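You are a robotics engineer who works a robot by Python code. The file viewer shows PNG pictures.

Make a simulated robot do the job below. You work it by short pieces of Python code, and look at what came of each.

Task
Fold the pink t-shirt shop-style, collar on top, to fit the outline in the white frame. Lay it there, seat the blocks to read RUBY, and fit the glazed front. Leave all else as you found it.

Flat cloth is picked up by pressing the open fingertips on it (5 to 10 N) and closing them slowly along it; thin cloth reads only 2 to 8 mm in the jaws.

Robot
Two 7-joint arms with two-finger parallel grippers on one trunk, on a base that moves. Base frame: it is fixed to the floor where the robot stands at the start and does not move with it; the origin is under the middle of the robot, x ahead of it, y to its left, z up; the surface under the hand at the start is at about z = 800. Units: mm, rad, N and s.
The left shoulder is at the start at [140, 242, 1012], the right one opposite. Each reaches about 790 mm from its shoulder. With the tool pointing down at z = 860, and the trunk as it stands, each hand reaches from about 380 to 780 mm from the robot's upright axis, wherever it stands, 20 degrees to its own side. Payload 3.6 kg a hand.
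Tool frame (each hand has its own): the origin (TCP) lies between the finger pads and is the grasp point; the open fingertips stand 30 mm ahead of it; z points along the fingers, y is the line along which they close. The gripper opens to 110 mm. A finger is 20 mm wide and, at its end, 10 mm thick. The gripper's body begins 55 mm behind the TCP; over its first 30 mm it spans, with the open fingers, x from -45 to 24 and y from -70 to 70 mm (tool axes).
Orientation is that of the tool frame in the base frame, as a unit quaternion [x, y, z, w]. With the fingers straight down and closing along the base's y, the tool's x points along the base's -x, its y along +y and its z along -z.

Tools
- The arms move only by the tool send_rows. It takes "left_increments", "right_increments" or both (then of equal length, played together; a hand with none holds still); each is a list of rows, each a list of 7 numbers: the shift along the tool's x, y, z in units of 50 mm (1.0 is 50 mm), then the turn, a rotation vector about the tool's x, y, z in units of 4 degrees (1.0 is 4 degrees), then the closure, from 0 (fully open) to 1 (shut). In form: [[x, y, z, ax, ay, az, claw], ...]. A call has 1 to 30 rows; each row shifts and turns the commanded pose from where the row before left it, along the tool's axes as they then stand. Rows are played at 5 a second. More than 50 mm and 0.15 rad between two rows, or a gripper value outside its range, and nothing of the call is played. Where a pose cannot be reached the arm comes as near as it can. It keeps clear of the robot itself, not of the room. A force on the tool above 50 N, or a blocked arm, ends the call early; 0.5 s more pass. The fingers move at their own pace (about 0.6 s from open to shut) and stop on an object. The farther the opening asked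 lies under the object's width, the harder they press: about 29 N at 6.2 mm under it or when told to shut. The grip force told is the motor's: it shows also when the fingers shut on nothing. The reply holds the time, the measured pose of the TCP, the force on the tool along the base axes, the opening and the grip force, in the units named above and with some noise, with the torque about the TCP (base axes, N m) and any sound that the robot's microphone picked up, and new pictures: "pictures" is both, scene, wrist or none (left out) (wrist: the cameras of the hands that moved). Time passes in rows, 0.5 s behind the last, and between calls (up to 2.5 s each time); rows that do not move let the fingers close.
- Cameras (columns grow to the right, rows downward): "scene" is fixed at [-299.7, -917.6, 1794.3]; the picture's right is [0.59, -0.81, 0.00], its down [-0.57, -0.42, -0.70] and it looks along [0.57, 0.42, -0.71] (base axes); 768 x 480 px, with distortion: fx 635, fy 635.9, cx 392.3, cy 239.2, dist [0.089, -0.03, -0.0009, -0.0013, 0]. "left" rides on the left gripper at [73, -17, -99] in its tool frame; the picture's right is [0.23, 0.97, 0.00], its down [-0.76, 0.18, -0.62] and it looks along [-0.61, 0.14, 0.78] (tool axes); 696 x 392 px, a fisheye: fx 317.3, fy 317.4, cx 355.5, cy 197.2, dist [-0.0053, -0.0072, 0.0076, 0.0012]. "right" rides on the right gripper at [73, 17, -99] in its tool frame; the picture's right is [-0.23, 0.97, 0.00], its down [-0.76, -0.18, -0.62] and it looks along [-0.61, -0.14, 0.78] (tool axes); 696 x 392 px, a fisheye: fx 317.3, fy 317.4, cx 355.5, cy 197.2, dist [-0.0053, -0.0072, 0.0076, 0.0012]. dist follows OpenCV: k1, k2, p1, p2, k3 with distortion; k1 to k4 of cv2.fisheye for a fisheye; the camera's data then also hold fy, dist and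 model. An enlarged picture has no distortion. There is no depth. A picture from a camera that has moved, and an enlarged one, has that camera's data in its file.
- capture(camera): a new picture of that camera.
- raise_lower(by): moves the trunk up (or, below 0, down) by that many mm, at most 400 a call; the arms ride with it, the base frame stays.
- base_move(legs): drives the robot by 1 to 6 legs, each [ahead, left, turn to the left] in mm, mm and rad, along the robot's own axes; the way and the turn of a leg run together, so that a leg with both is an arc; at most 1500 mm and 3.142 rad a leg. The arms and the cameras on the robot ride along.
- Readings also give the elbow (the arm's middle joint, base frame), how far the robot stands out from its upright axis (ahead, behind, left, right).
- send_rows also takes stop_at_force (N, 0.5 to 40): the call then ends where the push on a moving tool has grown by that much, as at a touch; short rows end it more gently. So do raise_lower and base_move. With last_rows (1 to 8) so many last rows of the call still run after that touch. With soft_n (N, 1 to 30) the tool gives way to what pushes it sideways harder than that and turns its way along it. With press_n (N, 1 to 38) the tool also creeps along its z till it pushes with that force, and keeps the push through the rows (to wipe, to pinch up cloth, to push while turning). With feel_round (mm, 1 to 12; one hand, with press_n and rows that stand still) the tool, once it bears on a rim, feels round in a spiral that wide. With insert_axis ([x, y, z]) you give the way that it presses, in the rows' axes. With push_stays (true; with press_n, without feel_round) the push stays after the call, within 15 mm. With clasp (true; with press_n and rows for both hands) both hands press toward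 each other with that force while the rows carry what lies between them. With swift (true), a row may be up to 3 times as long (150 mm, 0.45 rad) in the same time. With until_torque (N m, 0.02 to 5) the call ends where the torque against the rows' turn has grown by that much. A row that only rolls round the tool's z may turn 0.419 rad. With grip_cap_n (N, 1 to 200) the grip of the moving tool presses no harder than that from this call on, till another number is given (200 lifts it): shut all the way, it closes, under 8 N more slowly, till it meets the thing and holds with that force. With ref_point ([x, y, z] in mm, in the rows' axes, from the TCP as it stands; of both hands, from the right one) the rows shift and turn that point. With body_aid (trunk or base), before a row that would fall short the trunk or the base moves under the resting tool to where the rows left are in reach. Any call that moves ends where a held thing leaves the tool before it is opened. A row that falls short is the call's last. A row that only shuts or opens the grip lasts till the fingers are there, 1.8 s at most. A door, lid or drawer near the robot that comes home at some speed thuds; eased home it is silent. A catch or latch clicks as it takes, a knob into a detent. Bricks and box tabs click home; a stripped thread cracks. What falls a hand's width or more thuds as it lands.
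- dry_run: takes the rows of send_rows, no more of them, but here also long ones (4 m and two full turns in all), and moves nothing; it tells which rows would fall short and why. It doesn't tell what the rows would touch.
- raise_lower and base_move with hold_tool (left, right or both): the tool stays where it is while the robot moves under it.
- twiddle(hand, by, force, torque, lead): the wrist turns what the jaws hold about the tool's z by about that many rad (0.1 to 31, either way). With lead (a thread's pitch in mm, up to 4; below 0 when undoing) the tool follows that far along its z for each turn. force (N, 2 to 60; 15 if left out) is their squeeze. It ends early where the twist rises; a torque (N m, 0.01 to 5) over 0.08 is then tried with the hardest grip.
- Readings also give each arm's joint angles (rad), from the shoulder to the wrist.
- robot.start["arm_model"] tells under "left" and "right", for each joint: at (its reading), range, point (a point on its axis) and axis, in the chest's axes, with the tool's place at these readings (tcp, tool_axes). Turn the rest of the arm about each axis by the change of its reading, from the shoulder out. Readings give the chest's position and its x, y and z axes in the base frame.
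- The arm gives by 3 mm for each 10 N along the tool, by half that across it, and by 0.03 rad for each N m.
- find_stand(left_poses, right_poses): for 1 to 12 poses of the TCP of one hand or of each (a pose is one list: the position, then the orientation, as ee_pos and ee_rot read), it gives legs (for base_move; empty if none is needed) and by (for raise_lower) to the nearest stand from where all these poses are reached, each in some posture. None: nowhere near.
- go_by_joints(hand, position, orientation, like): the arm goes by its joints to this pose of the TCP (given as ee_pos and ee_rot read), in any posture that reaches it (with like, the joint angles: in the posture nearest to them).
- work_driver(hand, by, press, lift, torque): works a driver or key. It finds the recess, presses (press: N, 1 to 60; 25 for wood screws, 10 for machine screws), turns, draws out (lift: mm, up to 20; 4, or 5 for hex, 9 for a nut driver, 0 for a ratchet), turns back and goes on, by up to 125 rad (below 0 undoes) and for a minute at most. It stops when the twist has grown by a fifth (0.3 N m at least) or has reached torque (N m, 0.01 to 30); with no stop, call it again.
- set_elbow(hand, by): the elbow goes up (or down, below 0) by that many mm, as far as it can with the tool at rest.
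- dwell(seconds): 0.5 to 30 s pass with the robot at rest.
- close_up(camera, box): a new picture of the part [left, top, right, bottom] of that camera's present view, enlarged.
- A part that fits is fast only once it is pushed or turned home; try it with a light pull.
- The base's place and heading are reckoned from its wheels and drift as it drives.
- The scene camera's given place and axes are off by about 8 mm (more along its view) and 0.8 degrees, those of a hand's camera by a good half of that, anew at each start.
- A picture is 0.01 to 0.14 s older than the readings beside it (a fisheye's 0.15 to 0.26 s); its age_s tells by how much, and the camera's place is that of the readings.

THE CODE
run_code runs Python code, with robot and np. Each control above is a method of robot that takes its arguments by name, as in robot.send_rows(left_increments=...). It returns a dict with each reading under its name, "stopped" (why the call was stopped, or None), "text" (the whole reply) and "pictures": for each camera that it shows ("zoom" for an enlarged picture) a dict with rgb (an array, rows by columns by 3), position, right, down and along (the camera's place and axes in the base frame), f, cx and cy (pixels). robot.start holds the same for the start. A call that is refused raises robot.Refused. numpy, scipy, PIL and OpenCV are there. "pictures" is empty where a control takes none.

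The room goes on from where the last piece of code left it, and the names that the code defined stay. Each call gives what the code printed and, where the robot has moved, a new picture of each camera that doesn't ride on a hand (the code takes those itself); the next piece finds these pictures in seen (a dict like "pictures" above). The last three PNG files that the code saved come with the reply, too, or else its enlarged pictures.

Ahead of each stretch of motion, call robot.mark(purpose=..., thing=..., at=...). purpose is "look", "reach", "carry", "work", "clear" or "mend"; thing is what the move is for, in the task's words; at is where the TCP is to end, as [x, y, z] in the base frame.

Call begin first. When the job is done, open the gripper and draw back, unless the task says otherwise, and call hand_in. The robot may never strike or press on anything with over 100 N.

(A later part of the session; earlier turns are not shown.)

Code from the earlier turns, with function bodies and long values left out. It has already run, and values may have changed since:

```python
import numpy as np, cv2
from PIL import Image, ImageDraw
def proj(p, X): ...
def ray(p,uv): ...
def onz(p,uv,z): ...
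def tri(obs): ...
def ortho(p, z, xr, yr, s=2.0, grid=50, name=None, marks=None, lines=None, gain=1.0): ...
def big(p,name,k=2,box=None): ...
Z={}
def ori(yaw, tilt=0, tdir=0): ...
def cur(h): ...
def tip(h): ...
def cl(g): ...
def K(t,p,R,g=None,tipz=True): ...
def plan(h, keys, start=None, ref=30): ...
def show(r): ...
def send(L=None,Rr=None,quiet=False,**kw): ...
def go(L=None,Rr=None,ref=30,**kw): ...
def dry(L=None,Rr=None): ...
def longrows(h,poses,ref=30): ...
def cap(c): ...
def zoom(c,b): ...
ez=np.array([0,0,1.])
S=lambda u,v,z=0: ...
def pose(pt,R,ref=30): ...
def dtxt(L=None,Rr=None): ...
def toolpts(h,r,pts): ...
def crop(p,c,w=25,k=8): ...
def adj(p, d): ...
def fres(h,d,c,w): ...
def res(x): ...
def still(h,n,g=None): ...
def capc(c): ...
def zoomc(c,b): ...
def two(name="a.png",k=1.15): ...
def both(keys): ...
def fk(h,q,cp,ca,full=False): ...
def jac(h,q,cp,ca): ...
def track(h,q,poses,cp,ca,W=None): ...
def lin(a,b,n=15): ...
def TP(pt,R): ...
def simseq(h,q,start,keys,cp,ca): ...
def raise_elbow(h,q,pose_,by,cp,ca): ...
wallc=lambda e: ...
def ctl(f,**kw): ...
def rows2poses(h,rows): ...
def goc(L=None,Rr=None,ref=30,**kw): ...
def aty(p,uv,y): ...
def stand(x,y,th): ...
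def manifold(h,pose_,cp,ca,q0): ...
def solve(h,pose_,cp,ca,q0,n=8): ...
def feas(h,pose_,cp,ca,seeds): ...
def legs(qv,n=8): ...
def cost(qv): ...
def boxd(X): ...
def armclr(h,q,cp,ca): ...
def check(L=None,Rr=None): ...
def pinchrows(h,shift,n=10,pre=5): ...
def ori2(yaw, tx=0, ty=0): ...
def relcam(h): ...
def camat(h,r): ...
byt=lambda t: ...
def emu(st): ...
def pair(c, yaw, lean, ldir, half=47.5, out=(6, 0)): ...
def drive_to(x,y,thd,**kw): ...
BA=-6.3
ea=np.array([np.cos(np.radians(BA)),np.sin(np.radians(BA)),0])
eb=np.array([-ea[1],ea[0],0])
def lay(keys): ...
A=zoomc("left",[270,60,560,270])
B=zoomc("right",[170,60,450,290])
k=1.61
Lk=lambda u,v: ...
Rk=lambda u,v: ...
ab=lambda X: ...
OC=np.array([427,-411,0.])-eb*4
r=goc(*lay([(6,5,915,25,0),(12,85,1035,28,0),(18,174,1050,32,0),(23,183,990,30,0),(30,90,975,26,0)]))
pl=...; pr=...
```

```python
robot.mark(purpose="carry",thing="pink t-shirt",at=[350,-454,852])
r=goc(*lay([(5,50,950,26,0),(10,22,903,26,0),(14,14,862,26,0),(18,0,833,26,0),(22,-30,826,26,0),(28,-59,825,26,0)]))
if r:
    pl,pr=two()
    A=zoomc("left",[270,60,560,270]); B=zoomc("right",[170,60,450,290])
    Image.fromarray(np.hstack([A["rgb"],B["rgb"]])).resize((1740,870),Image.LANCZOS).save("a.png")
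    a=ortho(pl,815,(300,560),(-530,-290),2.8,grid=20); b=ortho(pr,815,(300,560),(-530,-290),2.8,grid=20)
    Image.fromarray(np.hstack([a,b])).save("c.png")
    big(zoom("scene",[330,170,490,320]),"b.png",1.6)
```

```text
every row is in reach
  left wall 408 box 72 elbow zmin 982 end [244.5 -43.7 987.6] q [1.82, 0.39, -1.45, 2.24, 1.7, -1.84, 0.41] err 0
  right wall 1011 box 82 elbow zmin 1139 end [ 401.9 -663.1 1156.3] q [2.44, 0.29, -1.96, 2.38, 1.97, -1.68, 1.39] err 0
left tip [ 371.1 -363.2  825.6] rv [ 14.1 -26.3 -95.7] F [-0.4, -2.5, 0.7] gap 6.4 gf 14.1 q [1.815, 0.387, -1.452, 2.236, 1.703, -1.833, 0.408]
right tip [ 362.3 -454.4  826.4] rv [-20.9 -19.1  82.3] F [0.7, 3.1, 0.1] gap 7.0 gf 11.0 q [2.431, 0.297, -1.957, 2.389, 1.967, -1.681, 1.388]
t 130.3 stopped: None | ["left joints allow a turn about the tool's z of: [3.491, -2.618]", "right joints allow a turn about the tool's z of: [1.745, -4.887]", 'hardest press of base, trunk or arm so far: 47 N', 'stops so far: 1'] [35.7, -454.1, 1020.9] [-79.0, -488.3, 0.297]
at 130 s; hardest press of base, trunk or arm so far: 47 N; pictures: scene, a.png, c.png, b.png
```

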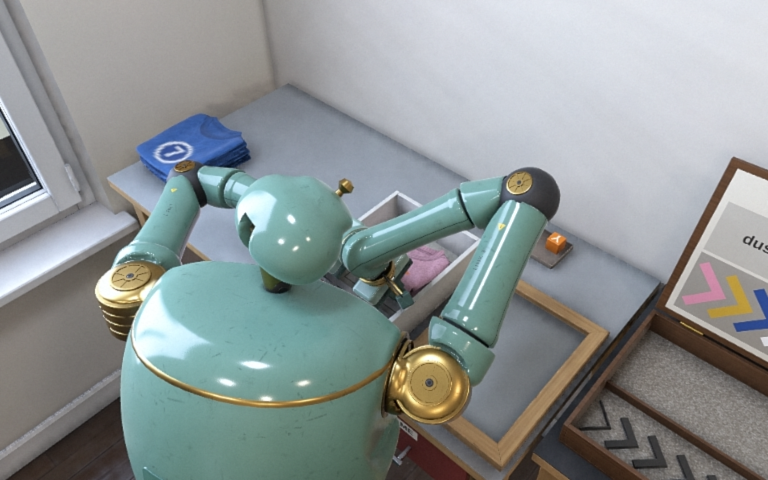

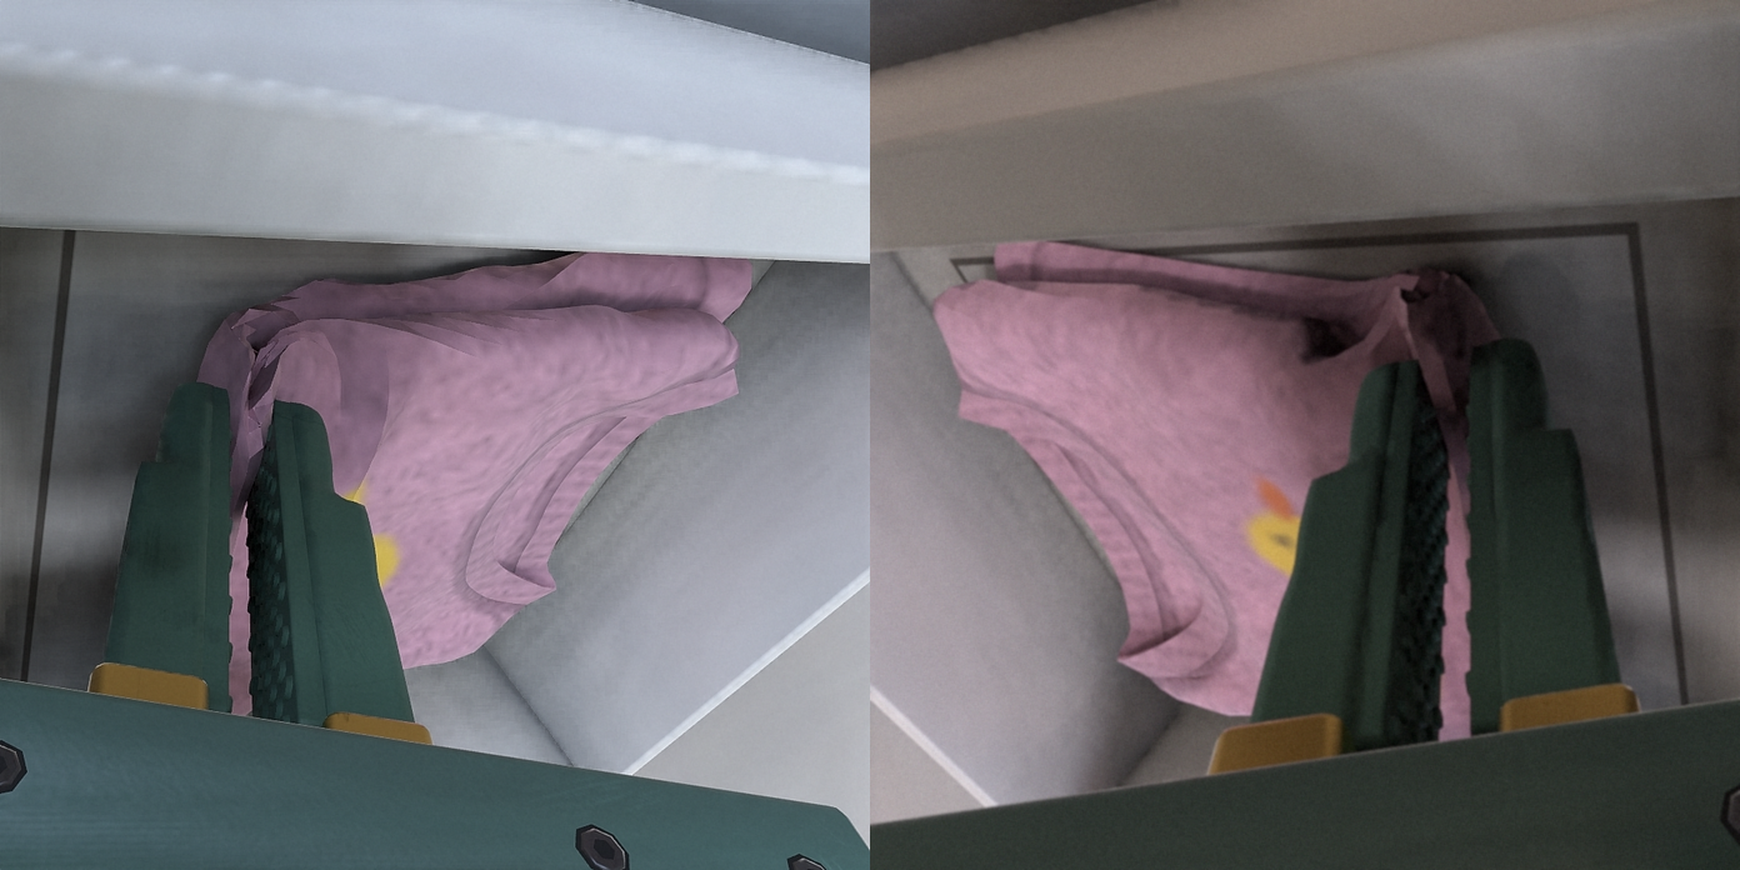

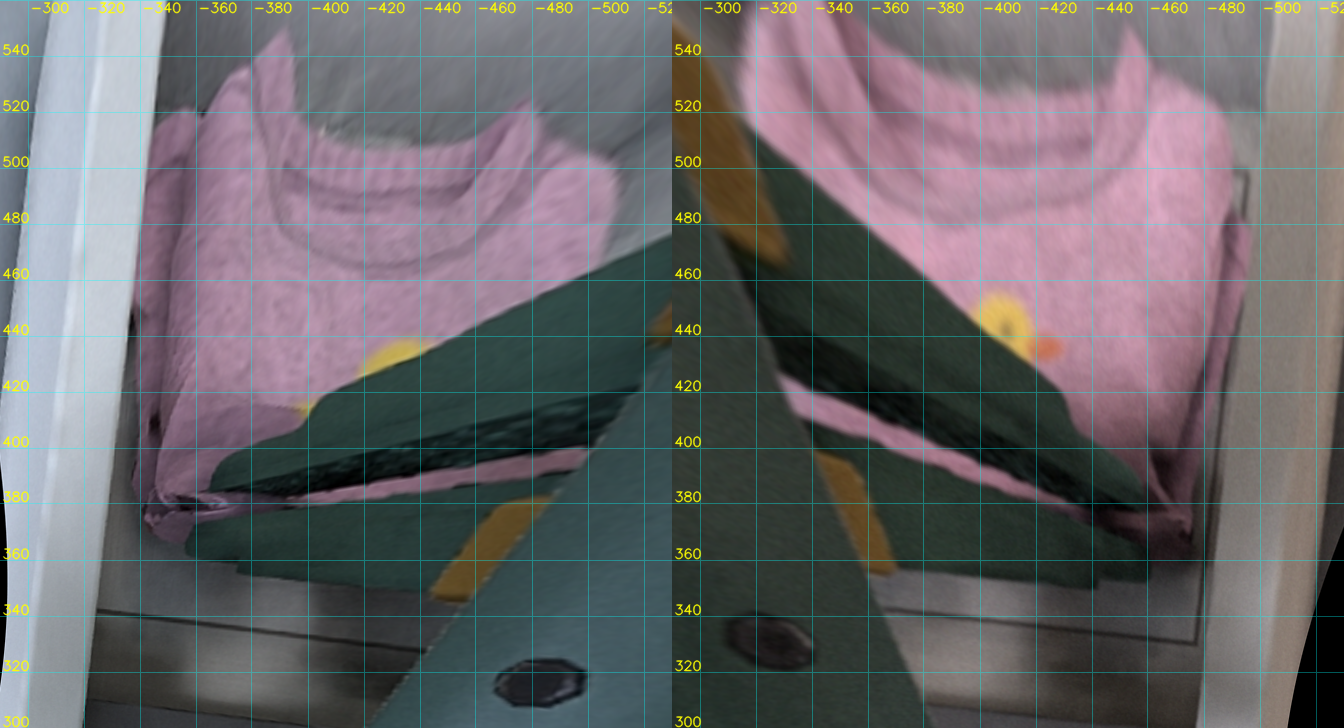

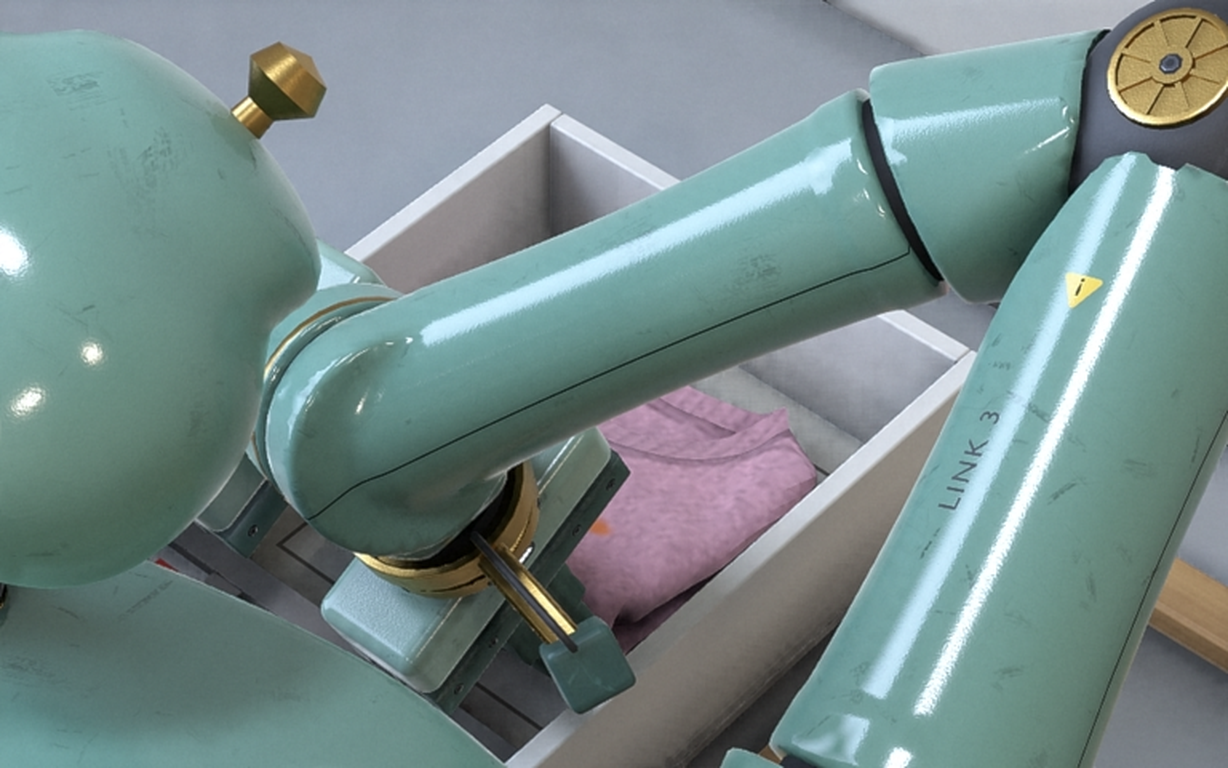

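```python
s=1740/1392
LA=lambda u,v:(A,((u+.5)/s-.5,(v+.5)/s-.5)); RB=lambda u,v:(B,((u-870+.5)/s-.5,(v+.5)/s-.5))
OC0=np.array([427,-411,0.]); ab=lambda X:np.array([(X-OC0)@ea,(X-OC0)@eb,X[2]])
for n,o in [("left tip",[LA(738,393),RB(1118,659)]),("right tip",[LA(555,588),RB(959,416)]),("neck front",[LA(505,470),RB(1130,470)]),("right shoulder",[LA(478,650),RB(935,305)]),("left shoulder",[LA(730,335),RB(1175,700)])]:
    X,e=tri(o); print(n,ab(X),e)
for z in (806,815,825):
    print(z,"R hem",[ab(onz(*RB(u,v),z)) for u,v in [(997,243),(1035,240),(1380,280),(1440,268)]],"L hem",[ab(onz(*LA(u,v),z)) for u,v in [(752,265),(740,305),(585,254),(310,281),(230,315)]])
print("R lines",[ab(onz(*RB(u,v),806)) for u,v in [(953,261),(1634,229)]],"L lines",[ab(onz(*LA(u,v),806)) for u,v in [(69,232),(28,675)]],"L far wall foot",[ab(onz(*LA(u,v),806)) for u,v in [(770,265),(483,650)]],"R far wall foot",[ab(onz(*RB(u,v),806)) for u,v in [(897,255),(1100,555)]])
print(A["position"],ab(A["position"]),ab(B["position"]))
```

```text
left tip [ 84.7  46.9 834.7] [3.0, 3.0]
right tip [ 88.1 -41.5 827.9] [3.8, 3.8]
neck front [ 67.3  -8.1 802.7] [6.7, 6.7]
right shoulder [ 70.  -71.9 826.7] [2.5, 2.5]
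left shoulder [ 68.5  62.8 833. ] [4.7, 4.7]
806 R hem [array([ 73.3, -76.4, 806. ]), array([ 58.5, -76.5, 806. ]), array([-35.6, -64.5, 806. ]), array([-49.5, -66.5, 806. ])] L hem [array([ 98. ,  69.3, 806. ]), array([106.2,  57.2, 806. ]), array([ 31.4,  70.9, 806. ]), array([-41.6,  63.5, 806. ]), array([-57.5,  56.2, 806. ])]
815 R hem [array([ 58.4, -79.8, 815. ]), array([ 44.7, -79.9, 815. ]), array([-42.5, -68.8, 815. ]), array([-55.4, -70.7, 815. ])] L hem [array([ 80.9,  73.9, 815. ]), array([ 88.5,  62.7, 815. ]), array([ 19.3,  75.3, 815. ]), array([-48.2,  68.5, 815. ]), array([-62.9,  61.7, 815. ])]
825 R hem [array([ 41.9, -83.7, 825. ]), array([ 29.3, -83.8, 825. ]), array([-50.2, -73.6, 825. ]), array([-62. , -75.4, 825. ])] L hem [array([ 62. ,  78.9, 825. ]), array([ 68.9,  68.7, 825. ]), array([  5.9,  80.3, 825. ]), array([-55.5,  74.1, 825. ]), array([-68.9,  67.9, 825. ])]
R lines [array([ 95.8, -72.4, 806. ]), array([-86.4, -72. , 806. ])] L lines [array([-91. ,  71.8, 806. ]), array([-91.4, -54.2, 806. ])] L far wall foot [array([106.1,  69.4, 806. ]), array([ 108.6, -109.7,  806. ])] R far wall foot [array([119.3, -74.9, 806. ]), array([120.6,  37.2, 806. ])]
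[ 312.2 -267.2  926.2] [-129.9  130.3  926.2] [-129.7 -123.6  928.6]
at 130 s; hardest press of base, trunk or arm so far: 47 N; pictures: none, as the robot has not moved
```

```python
OC=OC0+eb*1
robot.mark(purpose="clear",thing="pink t-shirt",at=[348,-449,856])
r=goc(*lay([(4,-62,825,26,0),(8,-63,829,22,26)]))
if r:
    pl,pr=capc("left"),capc("right")
    A=zoomc("left",[270,60,560,270]); B=zoomc("right",[170,60,450,290])
    Image.fromarray(np.hstack([A["rgb"],B["rgb"]])).resize((1740,870),Image.LANCZOS).save("a.png")
```

```text
every row is in reach
  left wall 403 box 73 elbow zmin 988 end [242.4 -41.7 997.1] q [1.84, 0.39, -1.44, 2.2, 1.8, -1.83, 0.38] err 0
  right wall 1005 box 82 elbow zmin 1152 end [ 404.4 -672.1 1151.8] q [2.41, 0.32, -1.93, 2.35, 2.02, -1.66, 1.31] err 0
left tip [ 367.9 -356.   828.6] rv [ 12.  -22.9 -96.1] F [-0.1, -0.2, 0.0] gap 25.5 gf 0.1 q [1.845, 0.396, -1.447, 2.206, 1.798, -1.836, 0.379]
right tip [ 360.9 -449.9  828.4] rv [-18.  -15.8  82.5] F [-0.3, 0.4, -0.2] gap 25.8 gf 0.0 q [2.416, 0.325, -1.929, 2.347, 2.021, -1.658, 1.306]
t 132.2 stopped: None | ["left joints allow a turn about the tool's z of: [3.142, -2.618]", "right joints allow a turn about the tool's z of: [2.094, -4.887]", 'hardest press of base, trunk or arm so far: 47 N', 'stops so far: 1'] [35.8, -454.0, 1020.9] [-79.0, -488.2, 0.297]
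at 132 s; hardest press of base, trunk or arm so far: 47 N; pictures: scene, a.png
```

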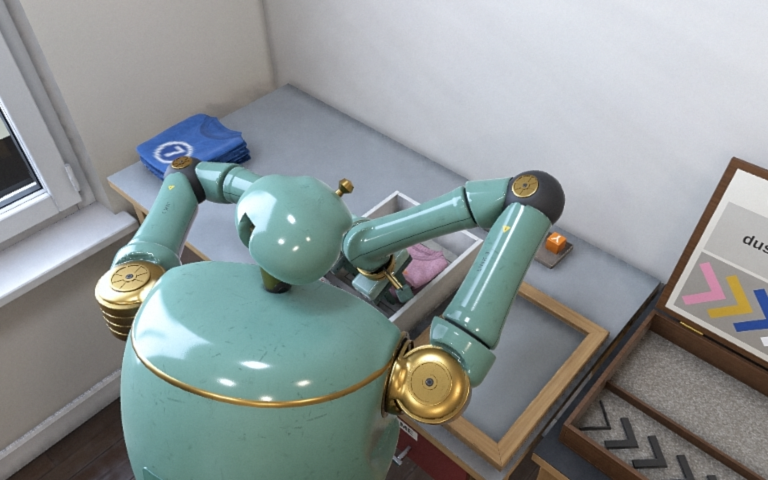

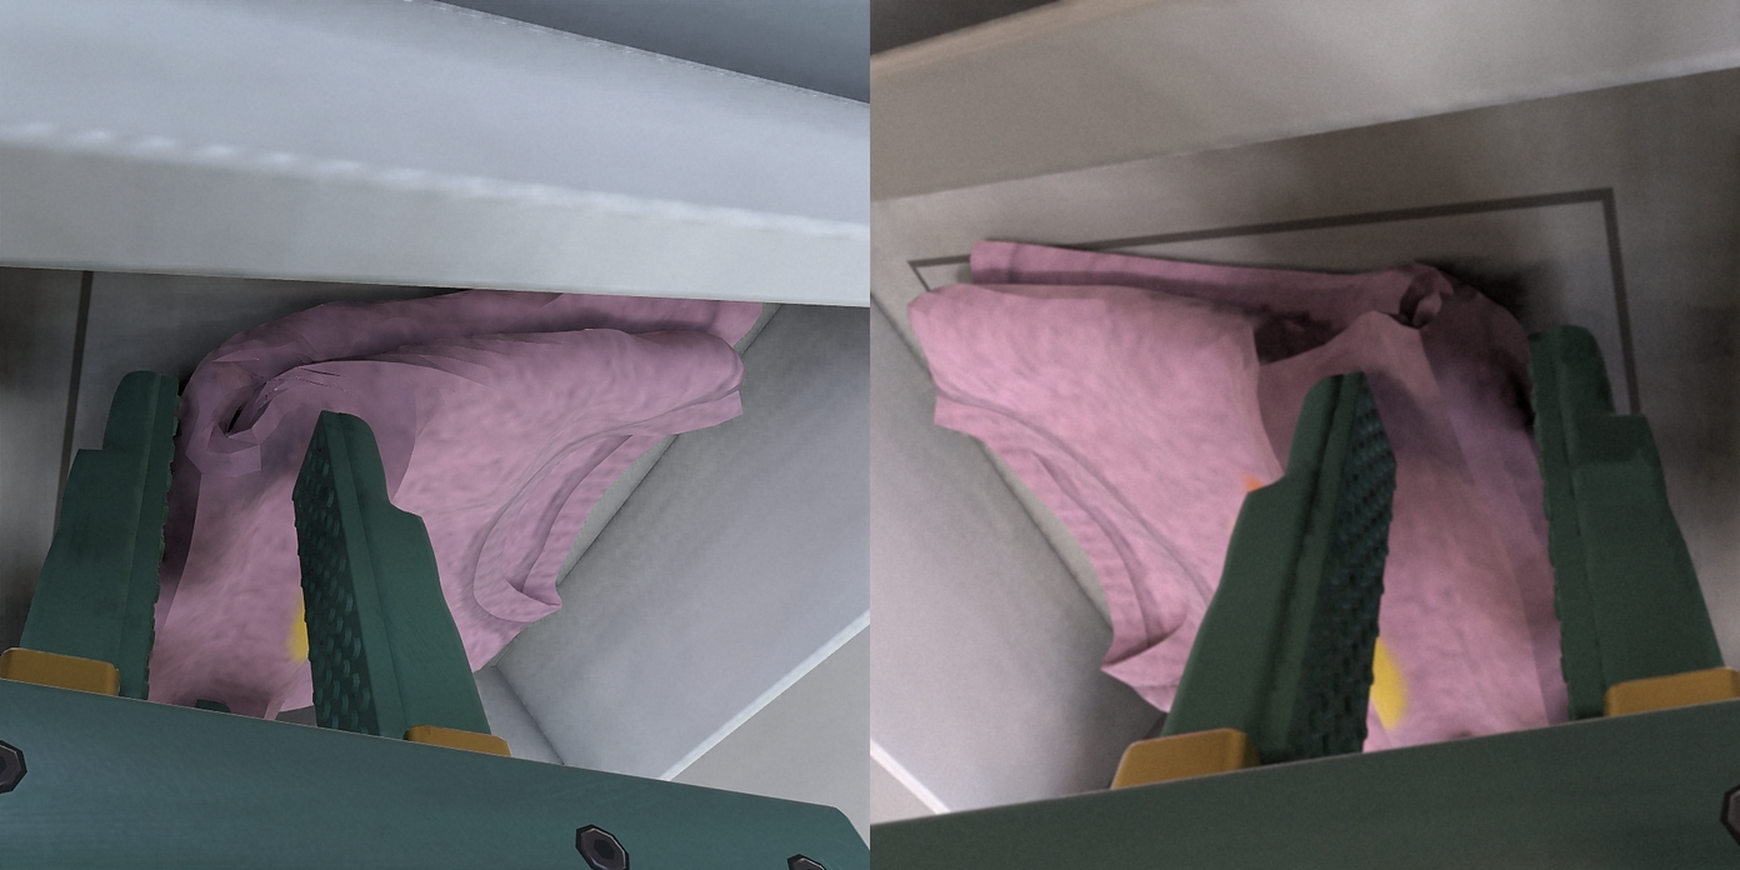

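```python
robot.mark(purpose="clear",thing="pink t-shirt",at=[440,-460,960])
r=goc(*lay([(3,-72,834,18,30),(7,-76,880,12,30),(14,10,935,5,30)]))
if r:
    pl,pr=two()
    OL=[OC0+ea*a+eb*b for a,b in [(-90,75),(90,75),(90,-75),(-90,-75),(-90,75)]]
    a=ortho(pl,806,(300,560),(-530,-290),2.8,grid=20); b=ortho(pr,806,(300,560),(-530,-290),2.8,grid=20)
    Image.fromarray(np.hstack([a,b])).save("c.png")
    big(zoom("scene",[330,190,480,330]),"b.png",1.6)
```

```text
every row is in reach
  left wall 405 box 85 elbow zmin 1000 end [ 268.7 -106.4 1082.2] q [2.11, 0.17, -1.38, 1.51, 2.43, -2.05, 0.09] err 0
  right wall 1021 box 93 elbow zmin 1151 end [ 394.6 -743.7 1156.9] q [2.46, 0.55, -1.77, 1.91, 2.54, -1.85, 0.72] err 0
left tip [ 441.1 -365.4  934.8] rv [ -1.3  -8.5 -96.4] F [-0.1, 0.1, 0.1] gap 28.4 gf 0.1 q [2.119, 0.166, -1.386, 1.504, 2.442, -2.049, 0.087]
right tip [ 433.6 -456.3  935.1] rv [-3.9 -3.4 83.7] F [-0.5, 0.2, -0.2] gap 29.0 gf 0.1 q [2.473, 0.55, -1.775, 1.909, 2.555, -1.85, 0.716]
t 135.5 stopped: None | ["left joints allow a turn about the tool's z of: [3.142, -2.443]", "right joints allow a turn about the tool's z of: [2.793, -4.363]", 'hardest press of base, trunk or arm so far: 47 N', 'stops so far: 1'] [36.7, -453.7, 1019.4] [-79.0, -488.3, 0.297]
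at 135 s; hardest press of base, trunk or arm so far: 47 N; pictures: scene, a.png, c.png, b.png
```

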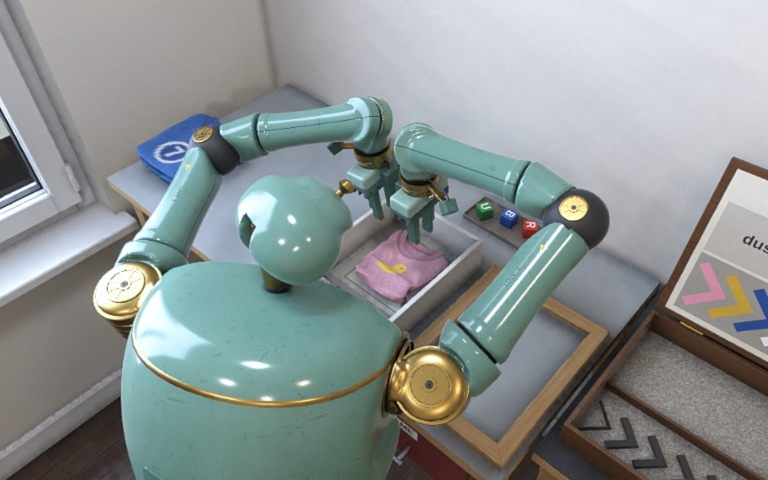

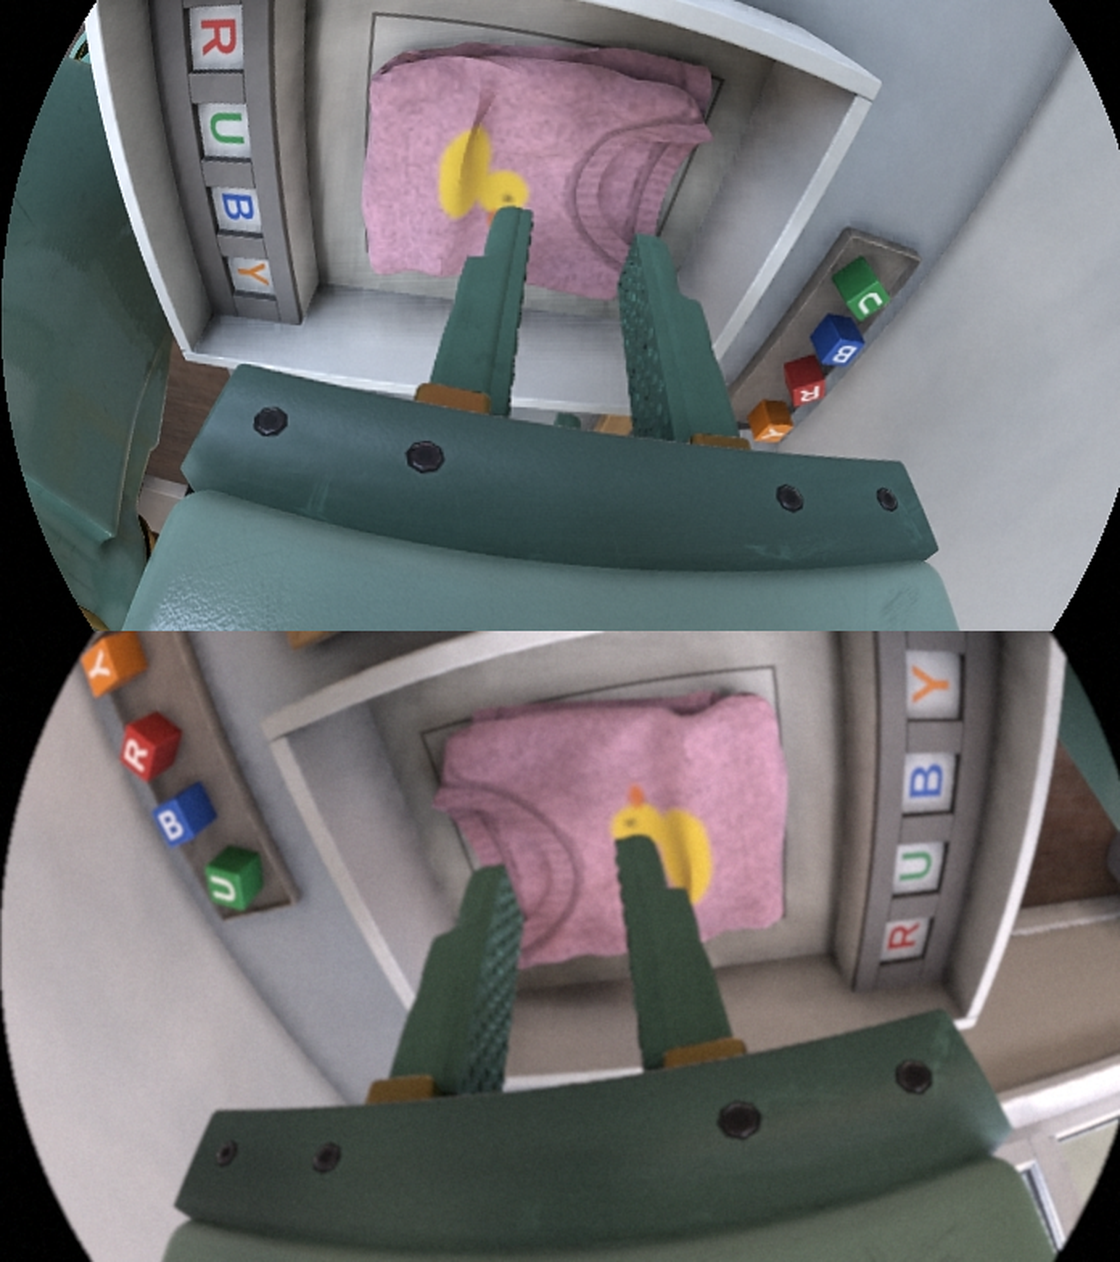

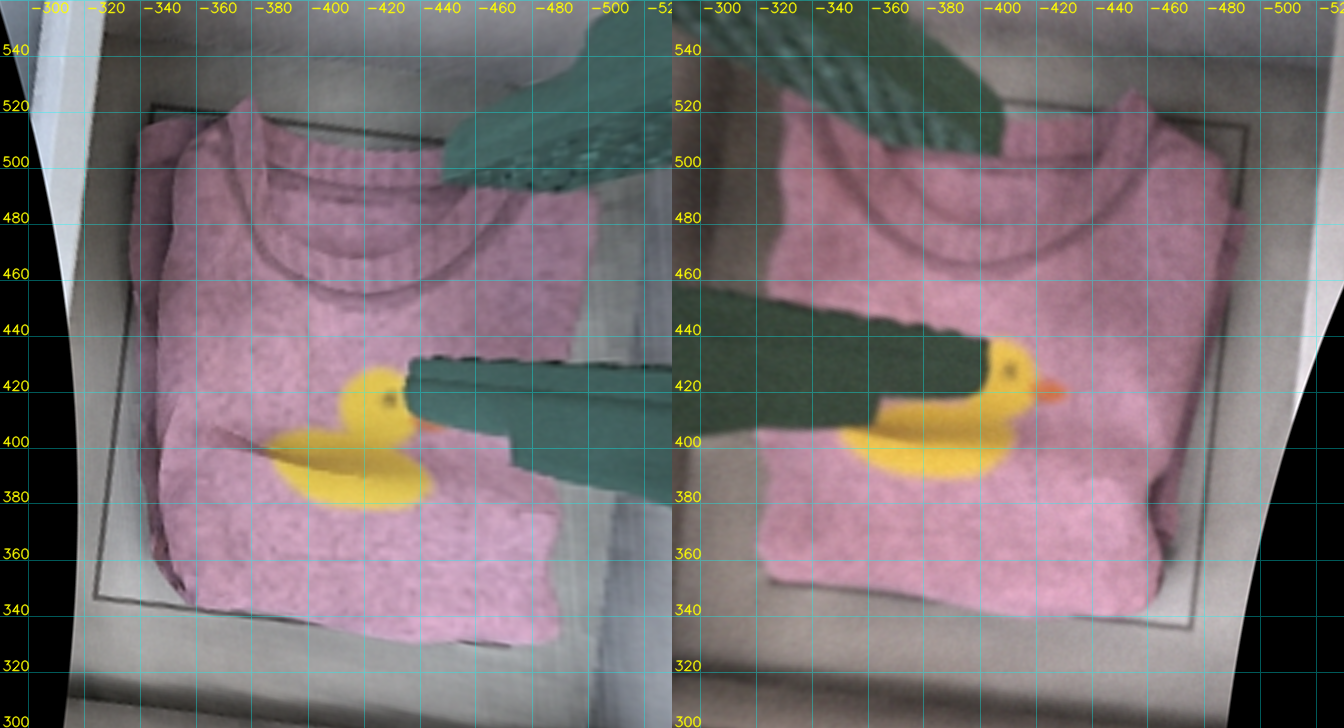

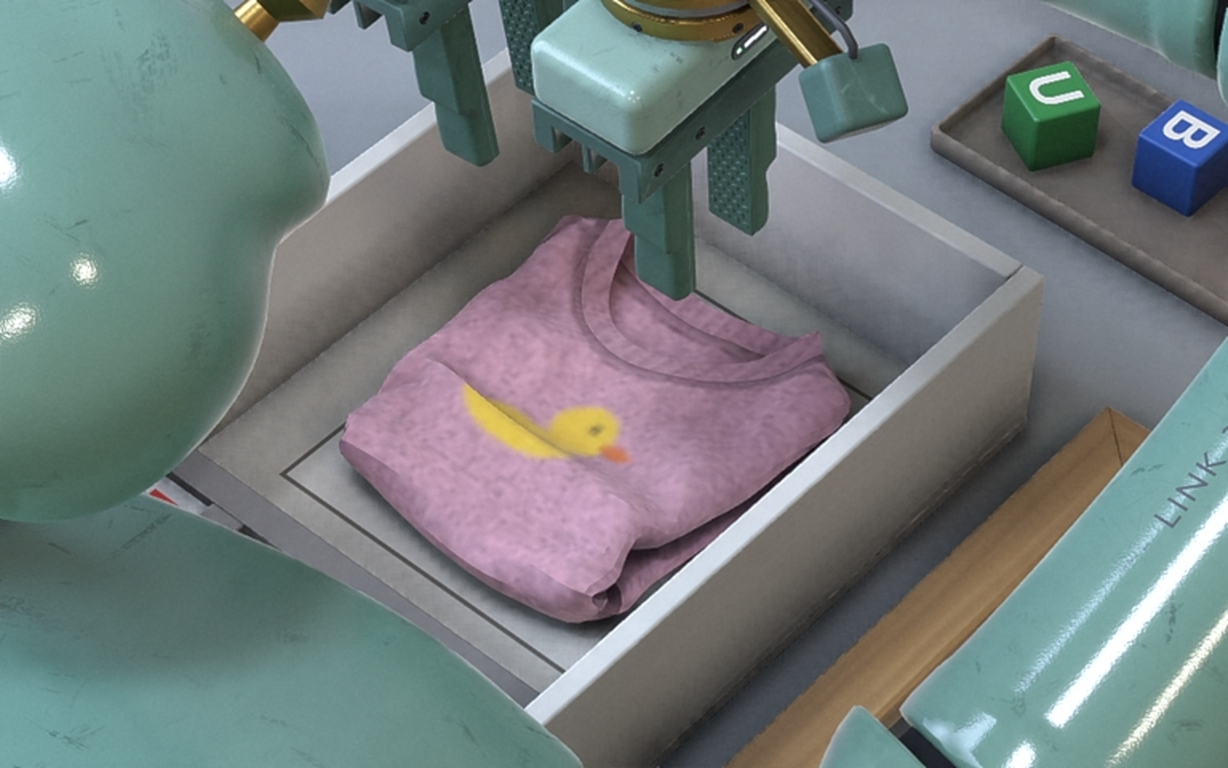

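```python
k=1.61
Lk=lambda u,v:(pl,((u+.5)/k-.5,(v+.5)/k-.5)); Rk=lambda u,v:(pr,((u+.5)/k-.5,(v-631+.5)/k-.5))
print("NL outer",tri([Lk(186,360),Rk(1066,645)]) if False else "")
for z in (878,882):
    print(z,"L: FL inner",ab(onz(*Lk(858,96),z)),"FL outer",ab(onz(*Lk(882,80),z)),"NR inner",ab(onz(*Lk(192,351),z)),"R: FR inner",ab(onz(*Rk(284,737),z)),"FR outer",ab(onz(*Rk(262,722),z)),"NL inner",ab(onz(*Rk(966,1018),z)))
print("floor L",ab(onz(*Lk(775,60),806)),ab(onz(*Lk(319,285),806)),"line",ab(onz(*Lk(373,14),806)),ab(onz(*Lk(722,80),806)))
print("floor R",ab(onz(*Rk(376,718),806)),ab(onz(*Rk(836,956),806)),"line",ab(onz(*Rk(422,734),806)),ab(onz(*Rk(774,667),806)))
V2={"left":pl,"right":pr}
A=zoomc("left",[330,0,500,110]); B=zoomc("right",[220,0,390,110])
Image.fromarray(np.hstack([A["rgb"],B["rgb"]])).save("a.png")
Z["sockL"]=zoomc("left",[70,0,220,220]); Z["sockR"]=zoomc("right",[510,0,660,240]); Z["blkR2"]=zoomc("right",[40,0,200,190]); Z["blkL2"]=zoomc("left",[450,130,590,290])
Image.fromarray(np.hstack([Z["sockL"]["rgb"],Z["sockR"]["rgb"]])).save("b.png")
```

```text
NL outer 
878 L: FL inner [114.8 107.1 878. ] FL outer [122.5 118.  878. ] NR inner [-195.8 -105.1  878. ] R: FR inner [ 123.5 -105.2  878. ] FR outer [ 131.4 -115.5  878. ] NL inner [-191.2  114.9  878. ]
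882 L: FL inner [111.8 107.7 882. ] FL outer [119.3 118.4 882. ] NR inner [-191.8  -99.6  882. ] R: FR inner [ 120.3 -105.4  882. ] FR outer [ 128.  -115.5  882. ] NL inner [-187.3  109.8  882. ]
floor L [111.1  96.4 806. ] [-127.2 -105.3  806. ] line [-89.9  77.4 806. ] [ 87.   76.2 806. ]
floor R [118.2 -90.2 806. ] [-122.5  115.4  806. ] line [ 96.  -73.6 806. ] [-84.2 -73.6 806. ]
at 135 s; hardest press of base, trunk or arm so far: 47 N; pictures: a.png, b.png
```

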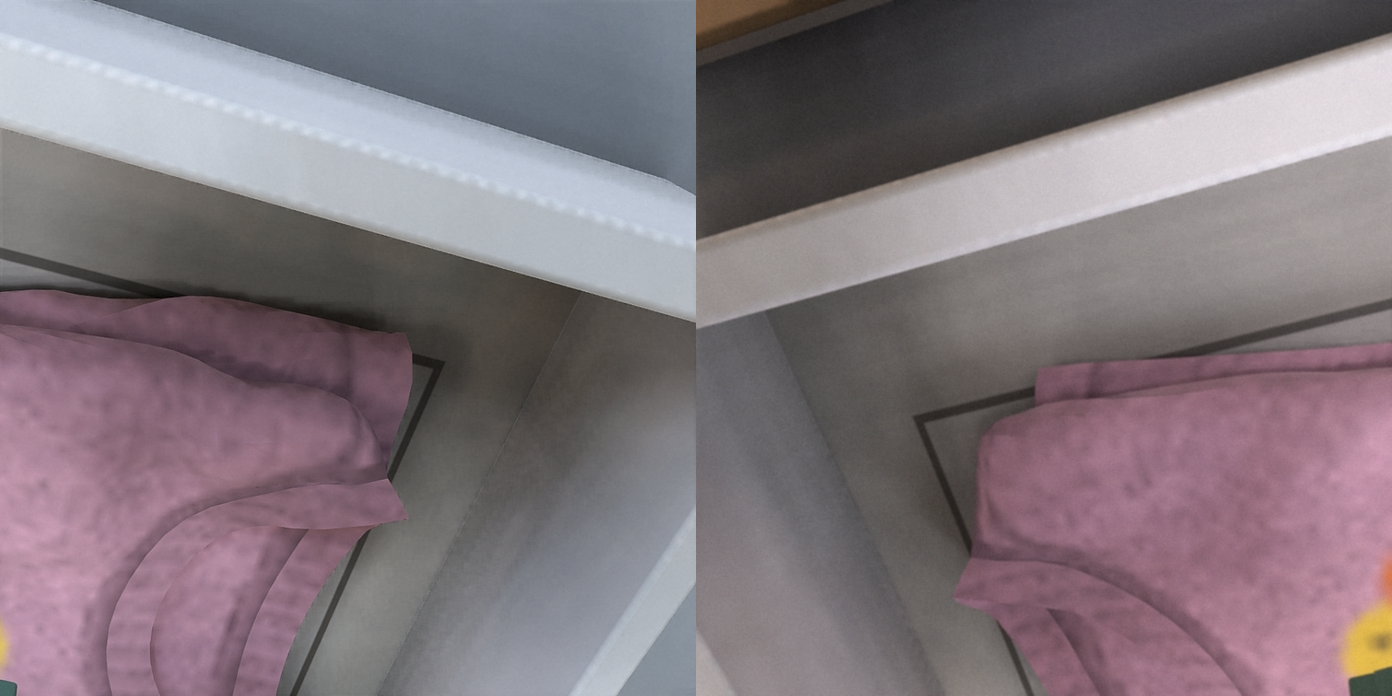

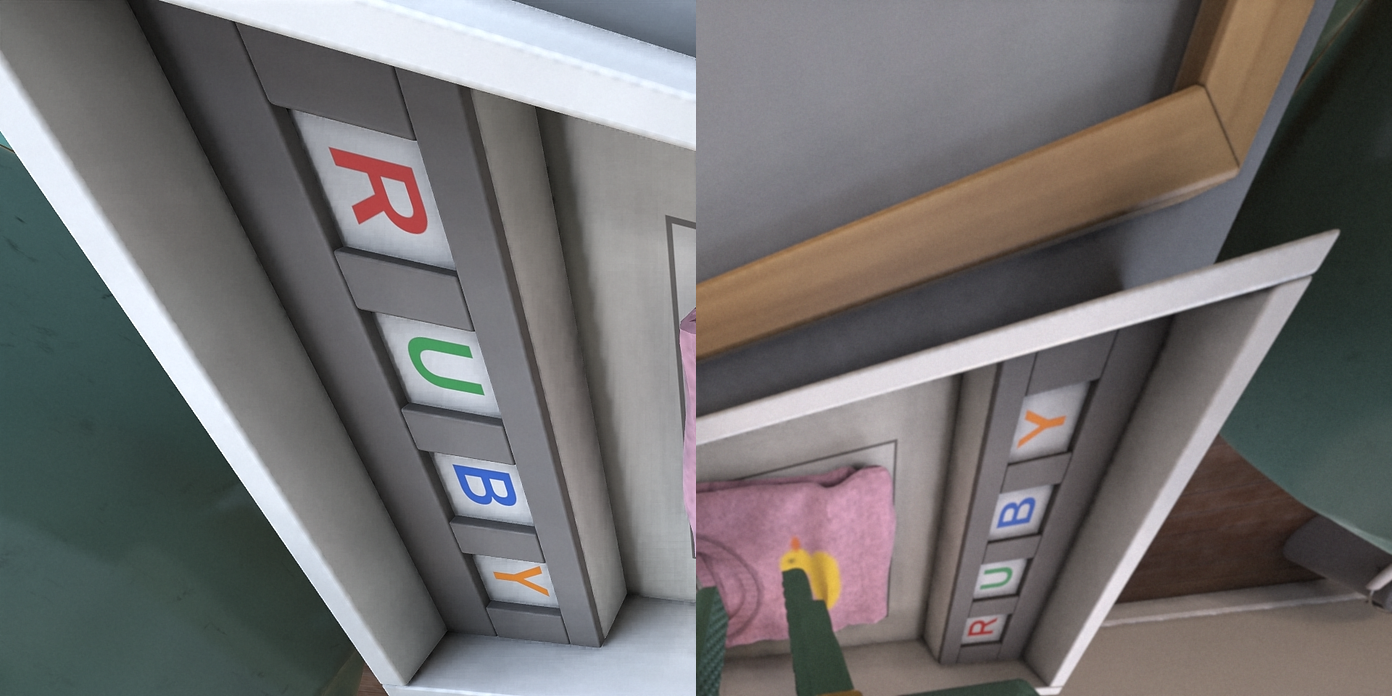

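```python
def W(a,b,z): return OC0+ea*a+eb*b+ez*z
def lean(yaw,deg,az): return ori(yaw,deg,az)
RL=ori(-90+BA,5,BA+90); RR=ori(90+BA,5,BA-90)
robot.mark(purpose="reach",thing="pink t-shirt",at=[float(x) for x in W(50,-88,841)])
L=[(7,W(58,91,900),RL,28),(15,W(58,93.5,812),RL,28)]
Rr=[(7,W(50,-89,900),RR,20),(15,W(50,-91,812),RR,20)]
r=goc(L,Rr,stop_at_force=None) if False else goc(L,Rr)
if r and not r["stopped"]:
    A=zoomc("left",[270,90,470,220]); B=zoomc("right",[250,90,450,220])
    Image.fromarray(np.hstack([A["rgb"],B["rgb"]])).save("a.png")
```

```text
every row is in reach
  left wall 470 box 86 elbow zmin 1016 end [ 288.  -139.3 1015.8] q [1.92, 0.05, -1.51, 1.23, 2.2, -2.08, -0.09] err 0
  right wall 1093 box 90 elbow zmin 1078 end [ 417.1 -768.8 1077.6] q [2.19, 0.66, -1.86, 1.91, 2.3, -1.78, 0.58] err 0
left tip [ 494.4 -325.   812.5] rv [  3.8   3.8 -96.4] F [0.0, -0.5, 0.2] gap 28.4 gf 0.1 q [1.92, 0.052, -1.518, 1.23, 2.206, -2.075, -0.101]
right tip [ 466.5 -507.5  812.7] rv [-4.   3.8 83.5] F [-0.2, 0.0, -0.2] gap 20.0 gf 0.1 q [2.196, 0.665, -1.862, 1.916, 2.295, -1.784, 0.592]
t 138.9 stopped: None | ["left joints allow a turn about the tool's z of: [3.316, -3.665]", "right joints allow a turn about the tool's z of: [2.793, -4.189]", 'hardest press of base, trunk or arm so far: 47 N', 'stops so far: 1'] [36.6, -453.9, 1019.5] [-79.0, -488.3, 0.297]
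at 139 s; hardest press of base, trunk or arm so far: 47 N; pictures: scene, a.png
```

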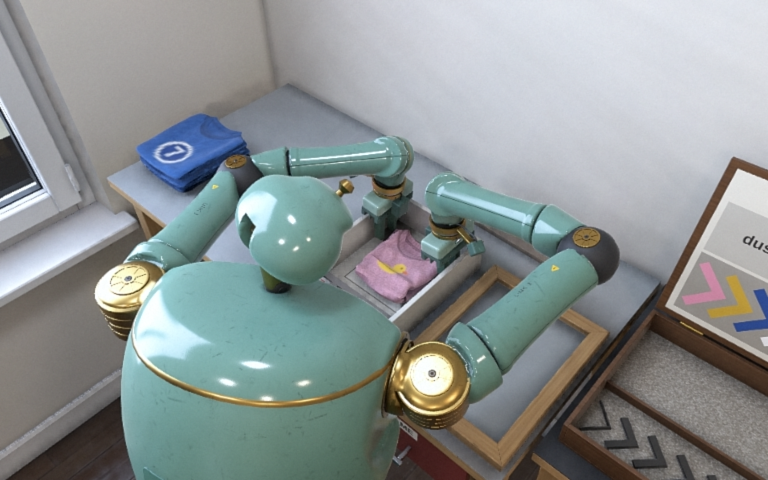

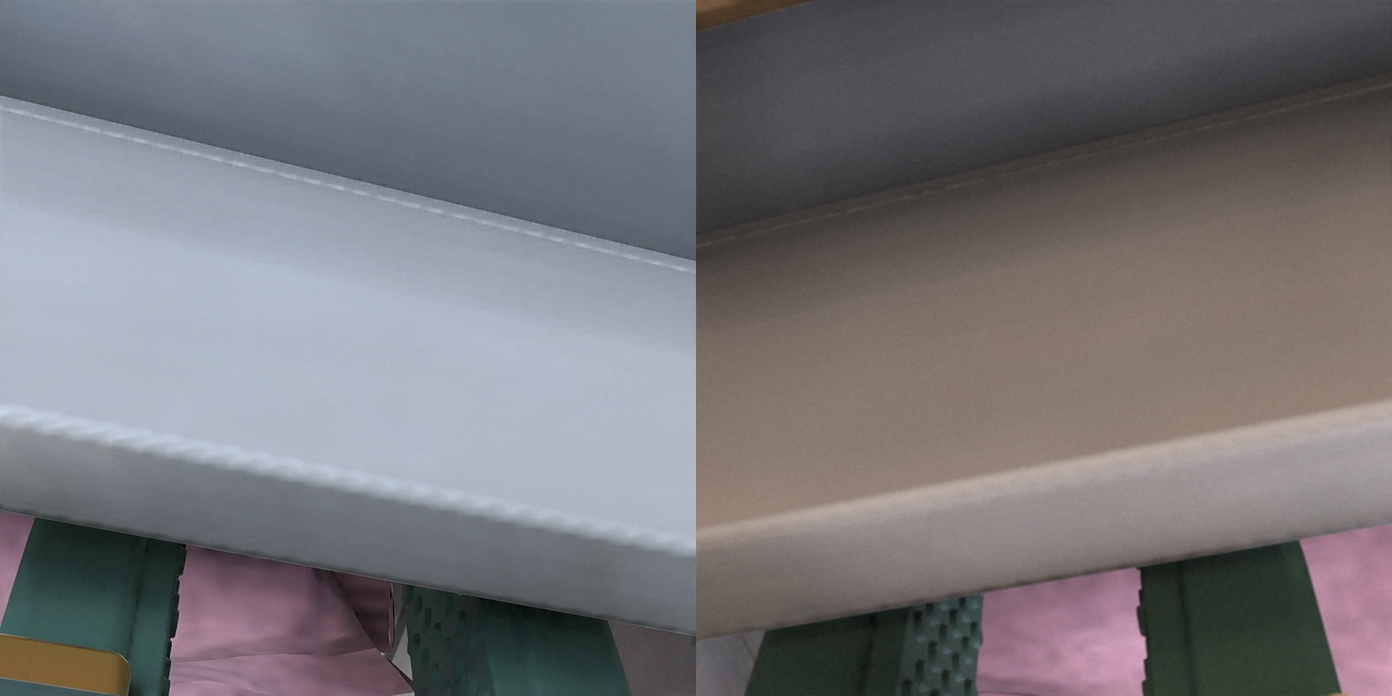

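```python
robot.mark(purpose="work",thing="pink t-shirt",at=[float(x) for x in W(50,-78,840)])
L=[(2,W(51,93.5,810),RL,28),(7,W(50,76,810),RL,28),(8,W(50,76,810),RL,28)]
Rr=[(2,W(48,-91,810),RR,20),(7,W(48,-78,810),RR,20),(8,W(48,-78,810),RR,20)]
r=goc(L,Rr)
if r and not r["stopped"]:
    robot.mark(purpose="clear",thing="pink t-shirt",at=[float(x) for x in W(20,-65,960)])
    L=[(3,W(50,85,814),RL,28),(7,W(48,85,880),RL,28),(12,W(0,70,930),ori(-90+BA),40)]
    Rr=[(3,W(48,-85,814),RR,20),(7,W(46,-85,880),RR,20),(12,W(0,-70,930),ori(90+BA),50)]
    r=goc(L,Rr)
    pl,pr=capc("left"),capc("right")
    a=ortho(pl,806,(300,560),(-530,-290),2.8,grid=20); b=ortho(pr,806,(300,560),(-530,-290),2.8,grid=20)
    Image.fromarray(np.hstack([a,b])).save("c.png")
    big(zoom("scene",[330,190,480,330]),"b.png",1.6)
```

```text
every row is in reach
  left wall 493 box 84 elbow zmin 1016 end [ 289.2 -145.1 1017.7] q [1.92, 0.03, -1.53, 1.26, 2.21, -2.06, -0.05] err 0
  right wall 1102 box 88 elbow zmin 1077 end [ 420.7 -756.1 1077.3] q [2.18, 0.62, -1.86, 1.88, 2.3, -1.78, 0.59] err 0
left tip [ 485.2 -340.3  810.2] rv [  4.4   3.6 -96.4] F [0.3, 0.3, 0.0] gap 28.4 gf 0.1 q [1.925, 0.037, -1.532, 1.271, 2.204, -2.061, -0.051]
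right tip [ 466.6 -493.6  809.7] rv [-3.3  4.4 83.6] F [-0.1, 0.2, -0.1] gap 20.0 gf 0.1 q [2.182, 0.621, -1.857, 1.876, 2.306, -1.777, 0.59]
t 140.6 stopped: None | ["left joints allow a turn about the tool's z of: [3.316, -3.665]", "right joints allow a turn about the tool's z of: [2.967, -4.189]", 'hardest press of base, trunk or arm so far: 47 N', 'stops so far: 1'] [36.6, -453.9, 1019.5] [-79.0, -488.3, 0.297]
every row is in reach
  left wall 473 box 85 elbow zmin 1018 end [ 266.9 -111.3 1097.6] q [2.18, 0.16, -1.48, 1.46, 2.56, -2.15, 0.1] err 0
  right wall 1104 box 88 elbow zmin 1077 end [ 391.8 -768.7 1148.8] q [2.46, 0.64, -1.78, 1.97, 2.62, -1.85, 0.69] err 0
left tip [ 434.6 -342.4  929.8] rv [  0.4   0.3 -95.8] F [-0.2, -0.2, 0.2] gap 40.6 gf 0.0 q [2.187, 0.152, -1.489, 1.457, 2.564, -2.138, 0.11]
right tip [ 418.7 -480.8  930.5] rv [-0.1 -0.3 83.5] F [-0.1, 0.0, -0.1] gap 50.5 gf 0.0 q [2.47, 0.637, -1.775, 1.972, 2.613, -1.852, 0.702]
t 143.5 stopped: None | ["left joints allow a turn about the tool's z of: [3.665, -3.491]", "right joints allow a turn about the tool's z of: [2.793, -4.363]", 'hardest press of base, trunk or arm so far: 47 N', 'stops so far: 1'] [36.6, -454.1, 1019.5] [-79.0, -488.3, 0.297]
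at 143 s; hardest press of base, trunk or arm so far: 47 N; pictures: scene, c.png, b.png
```

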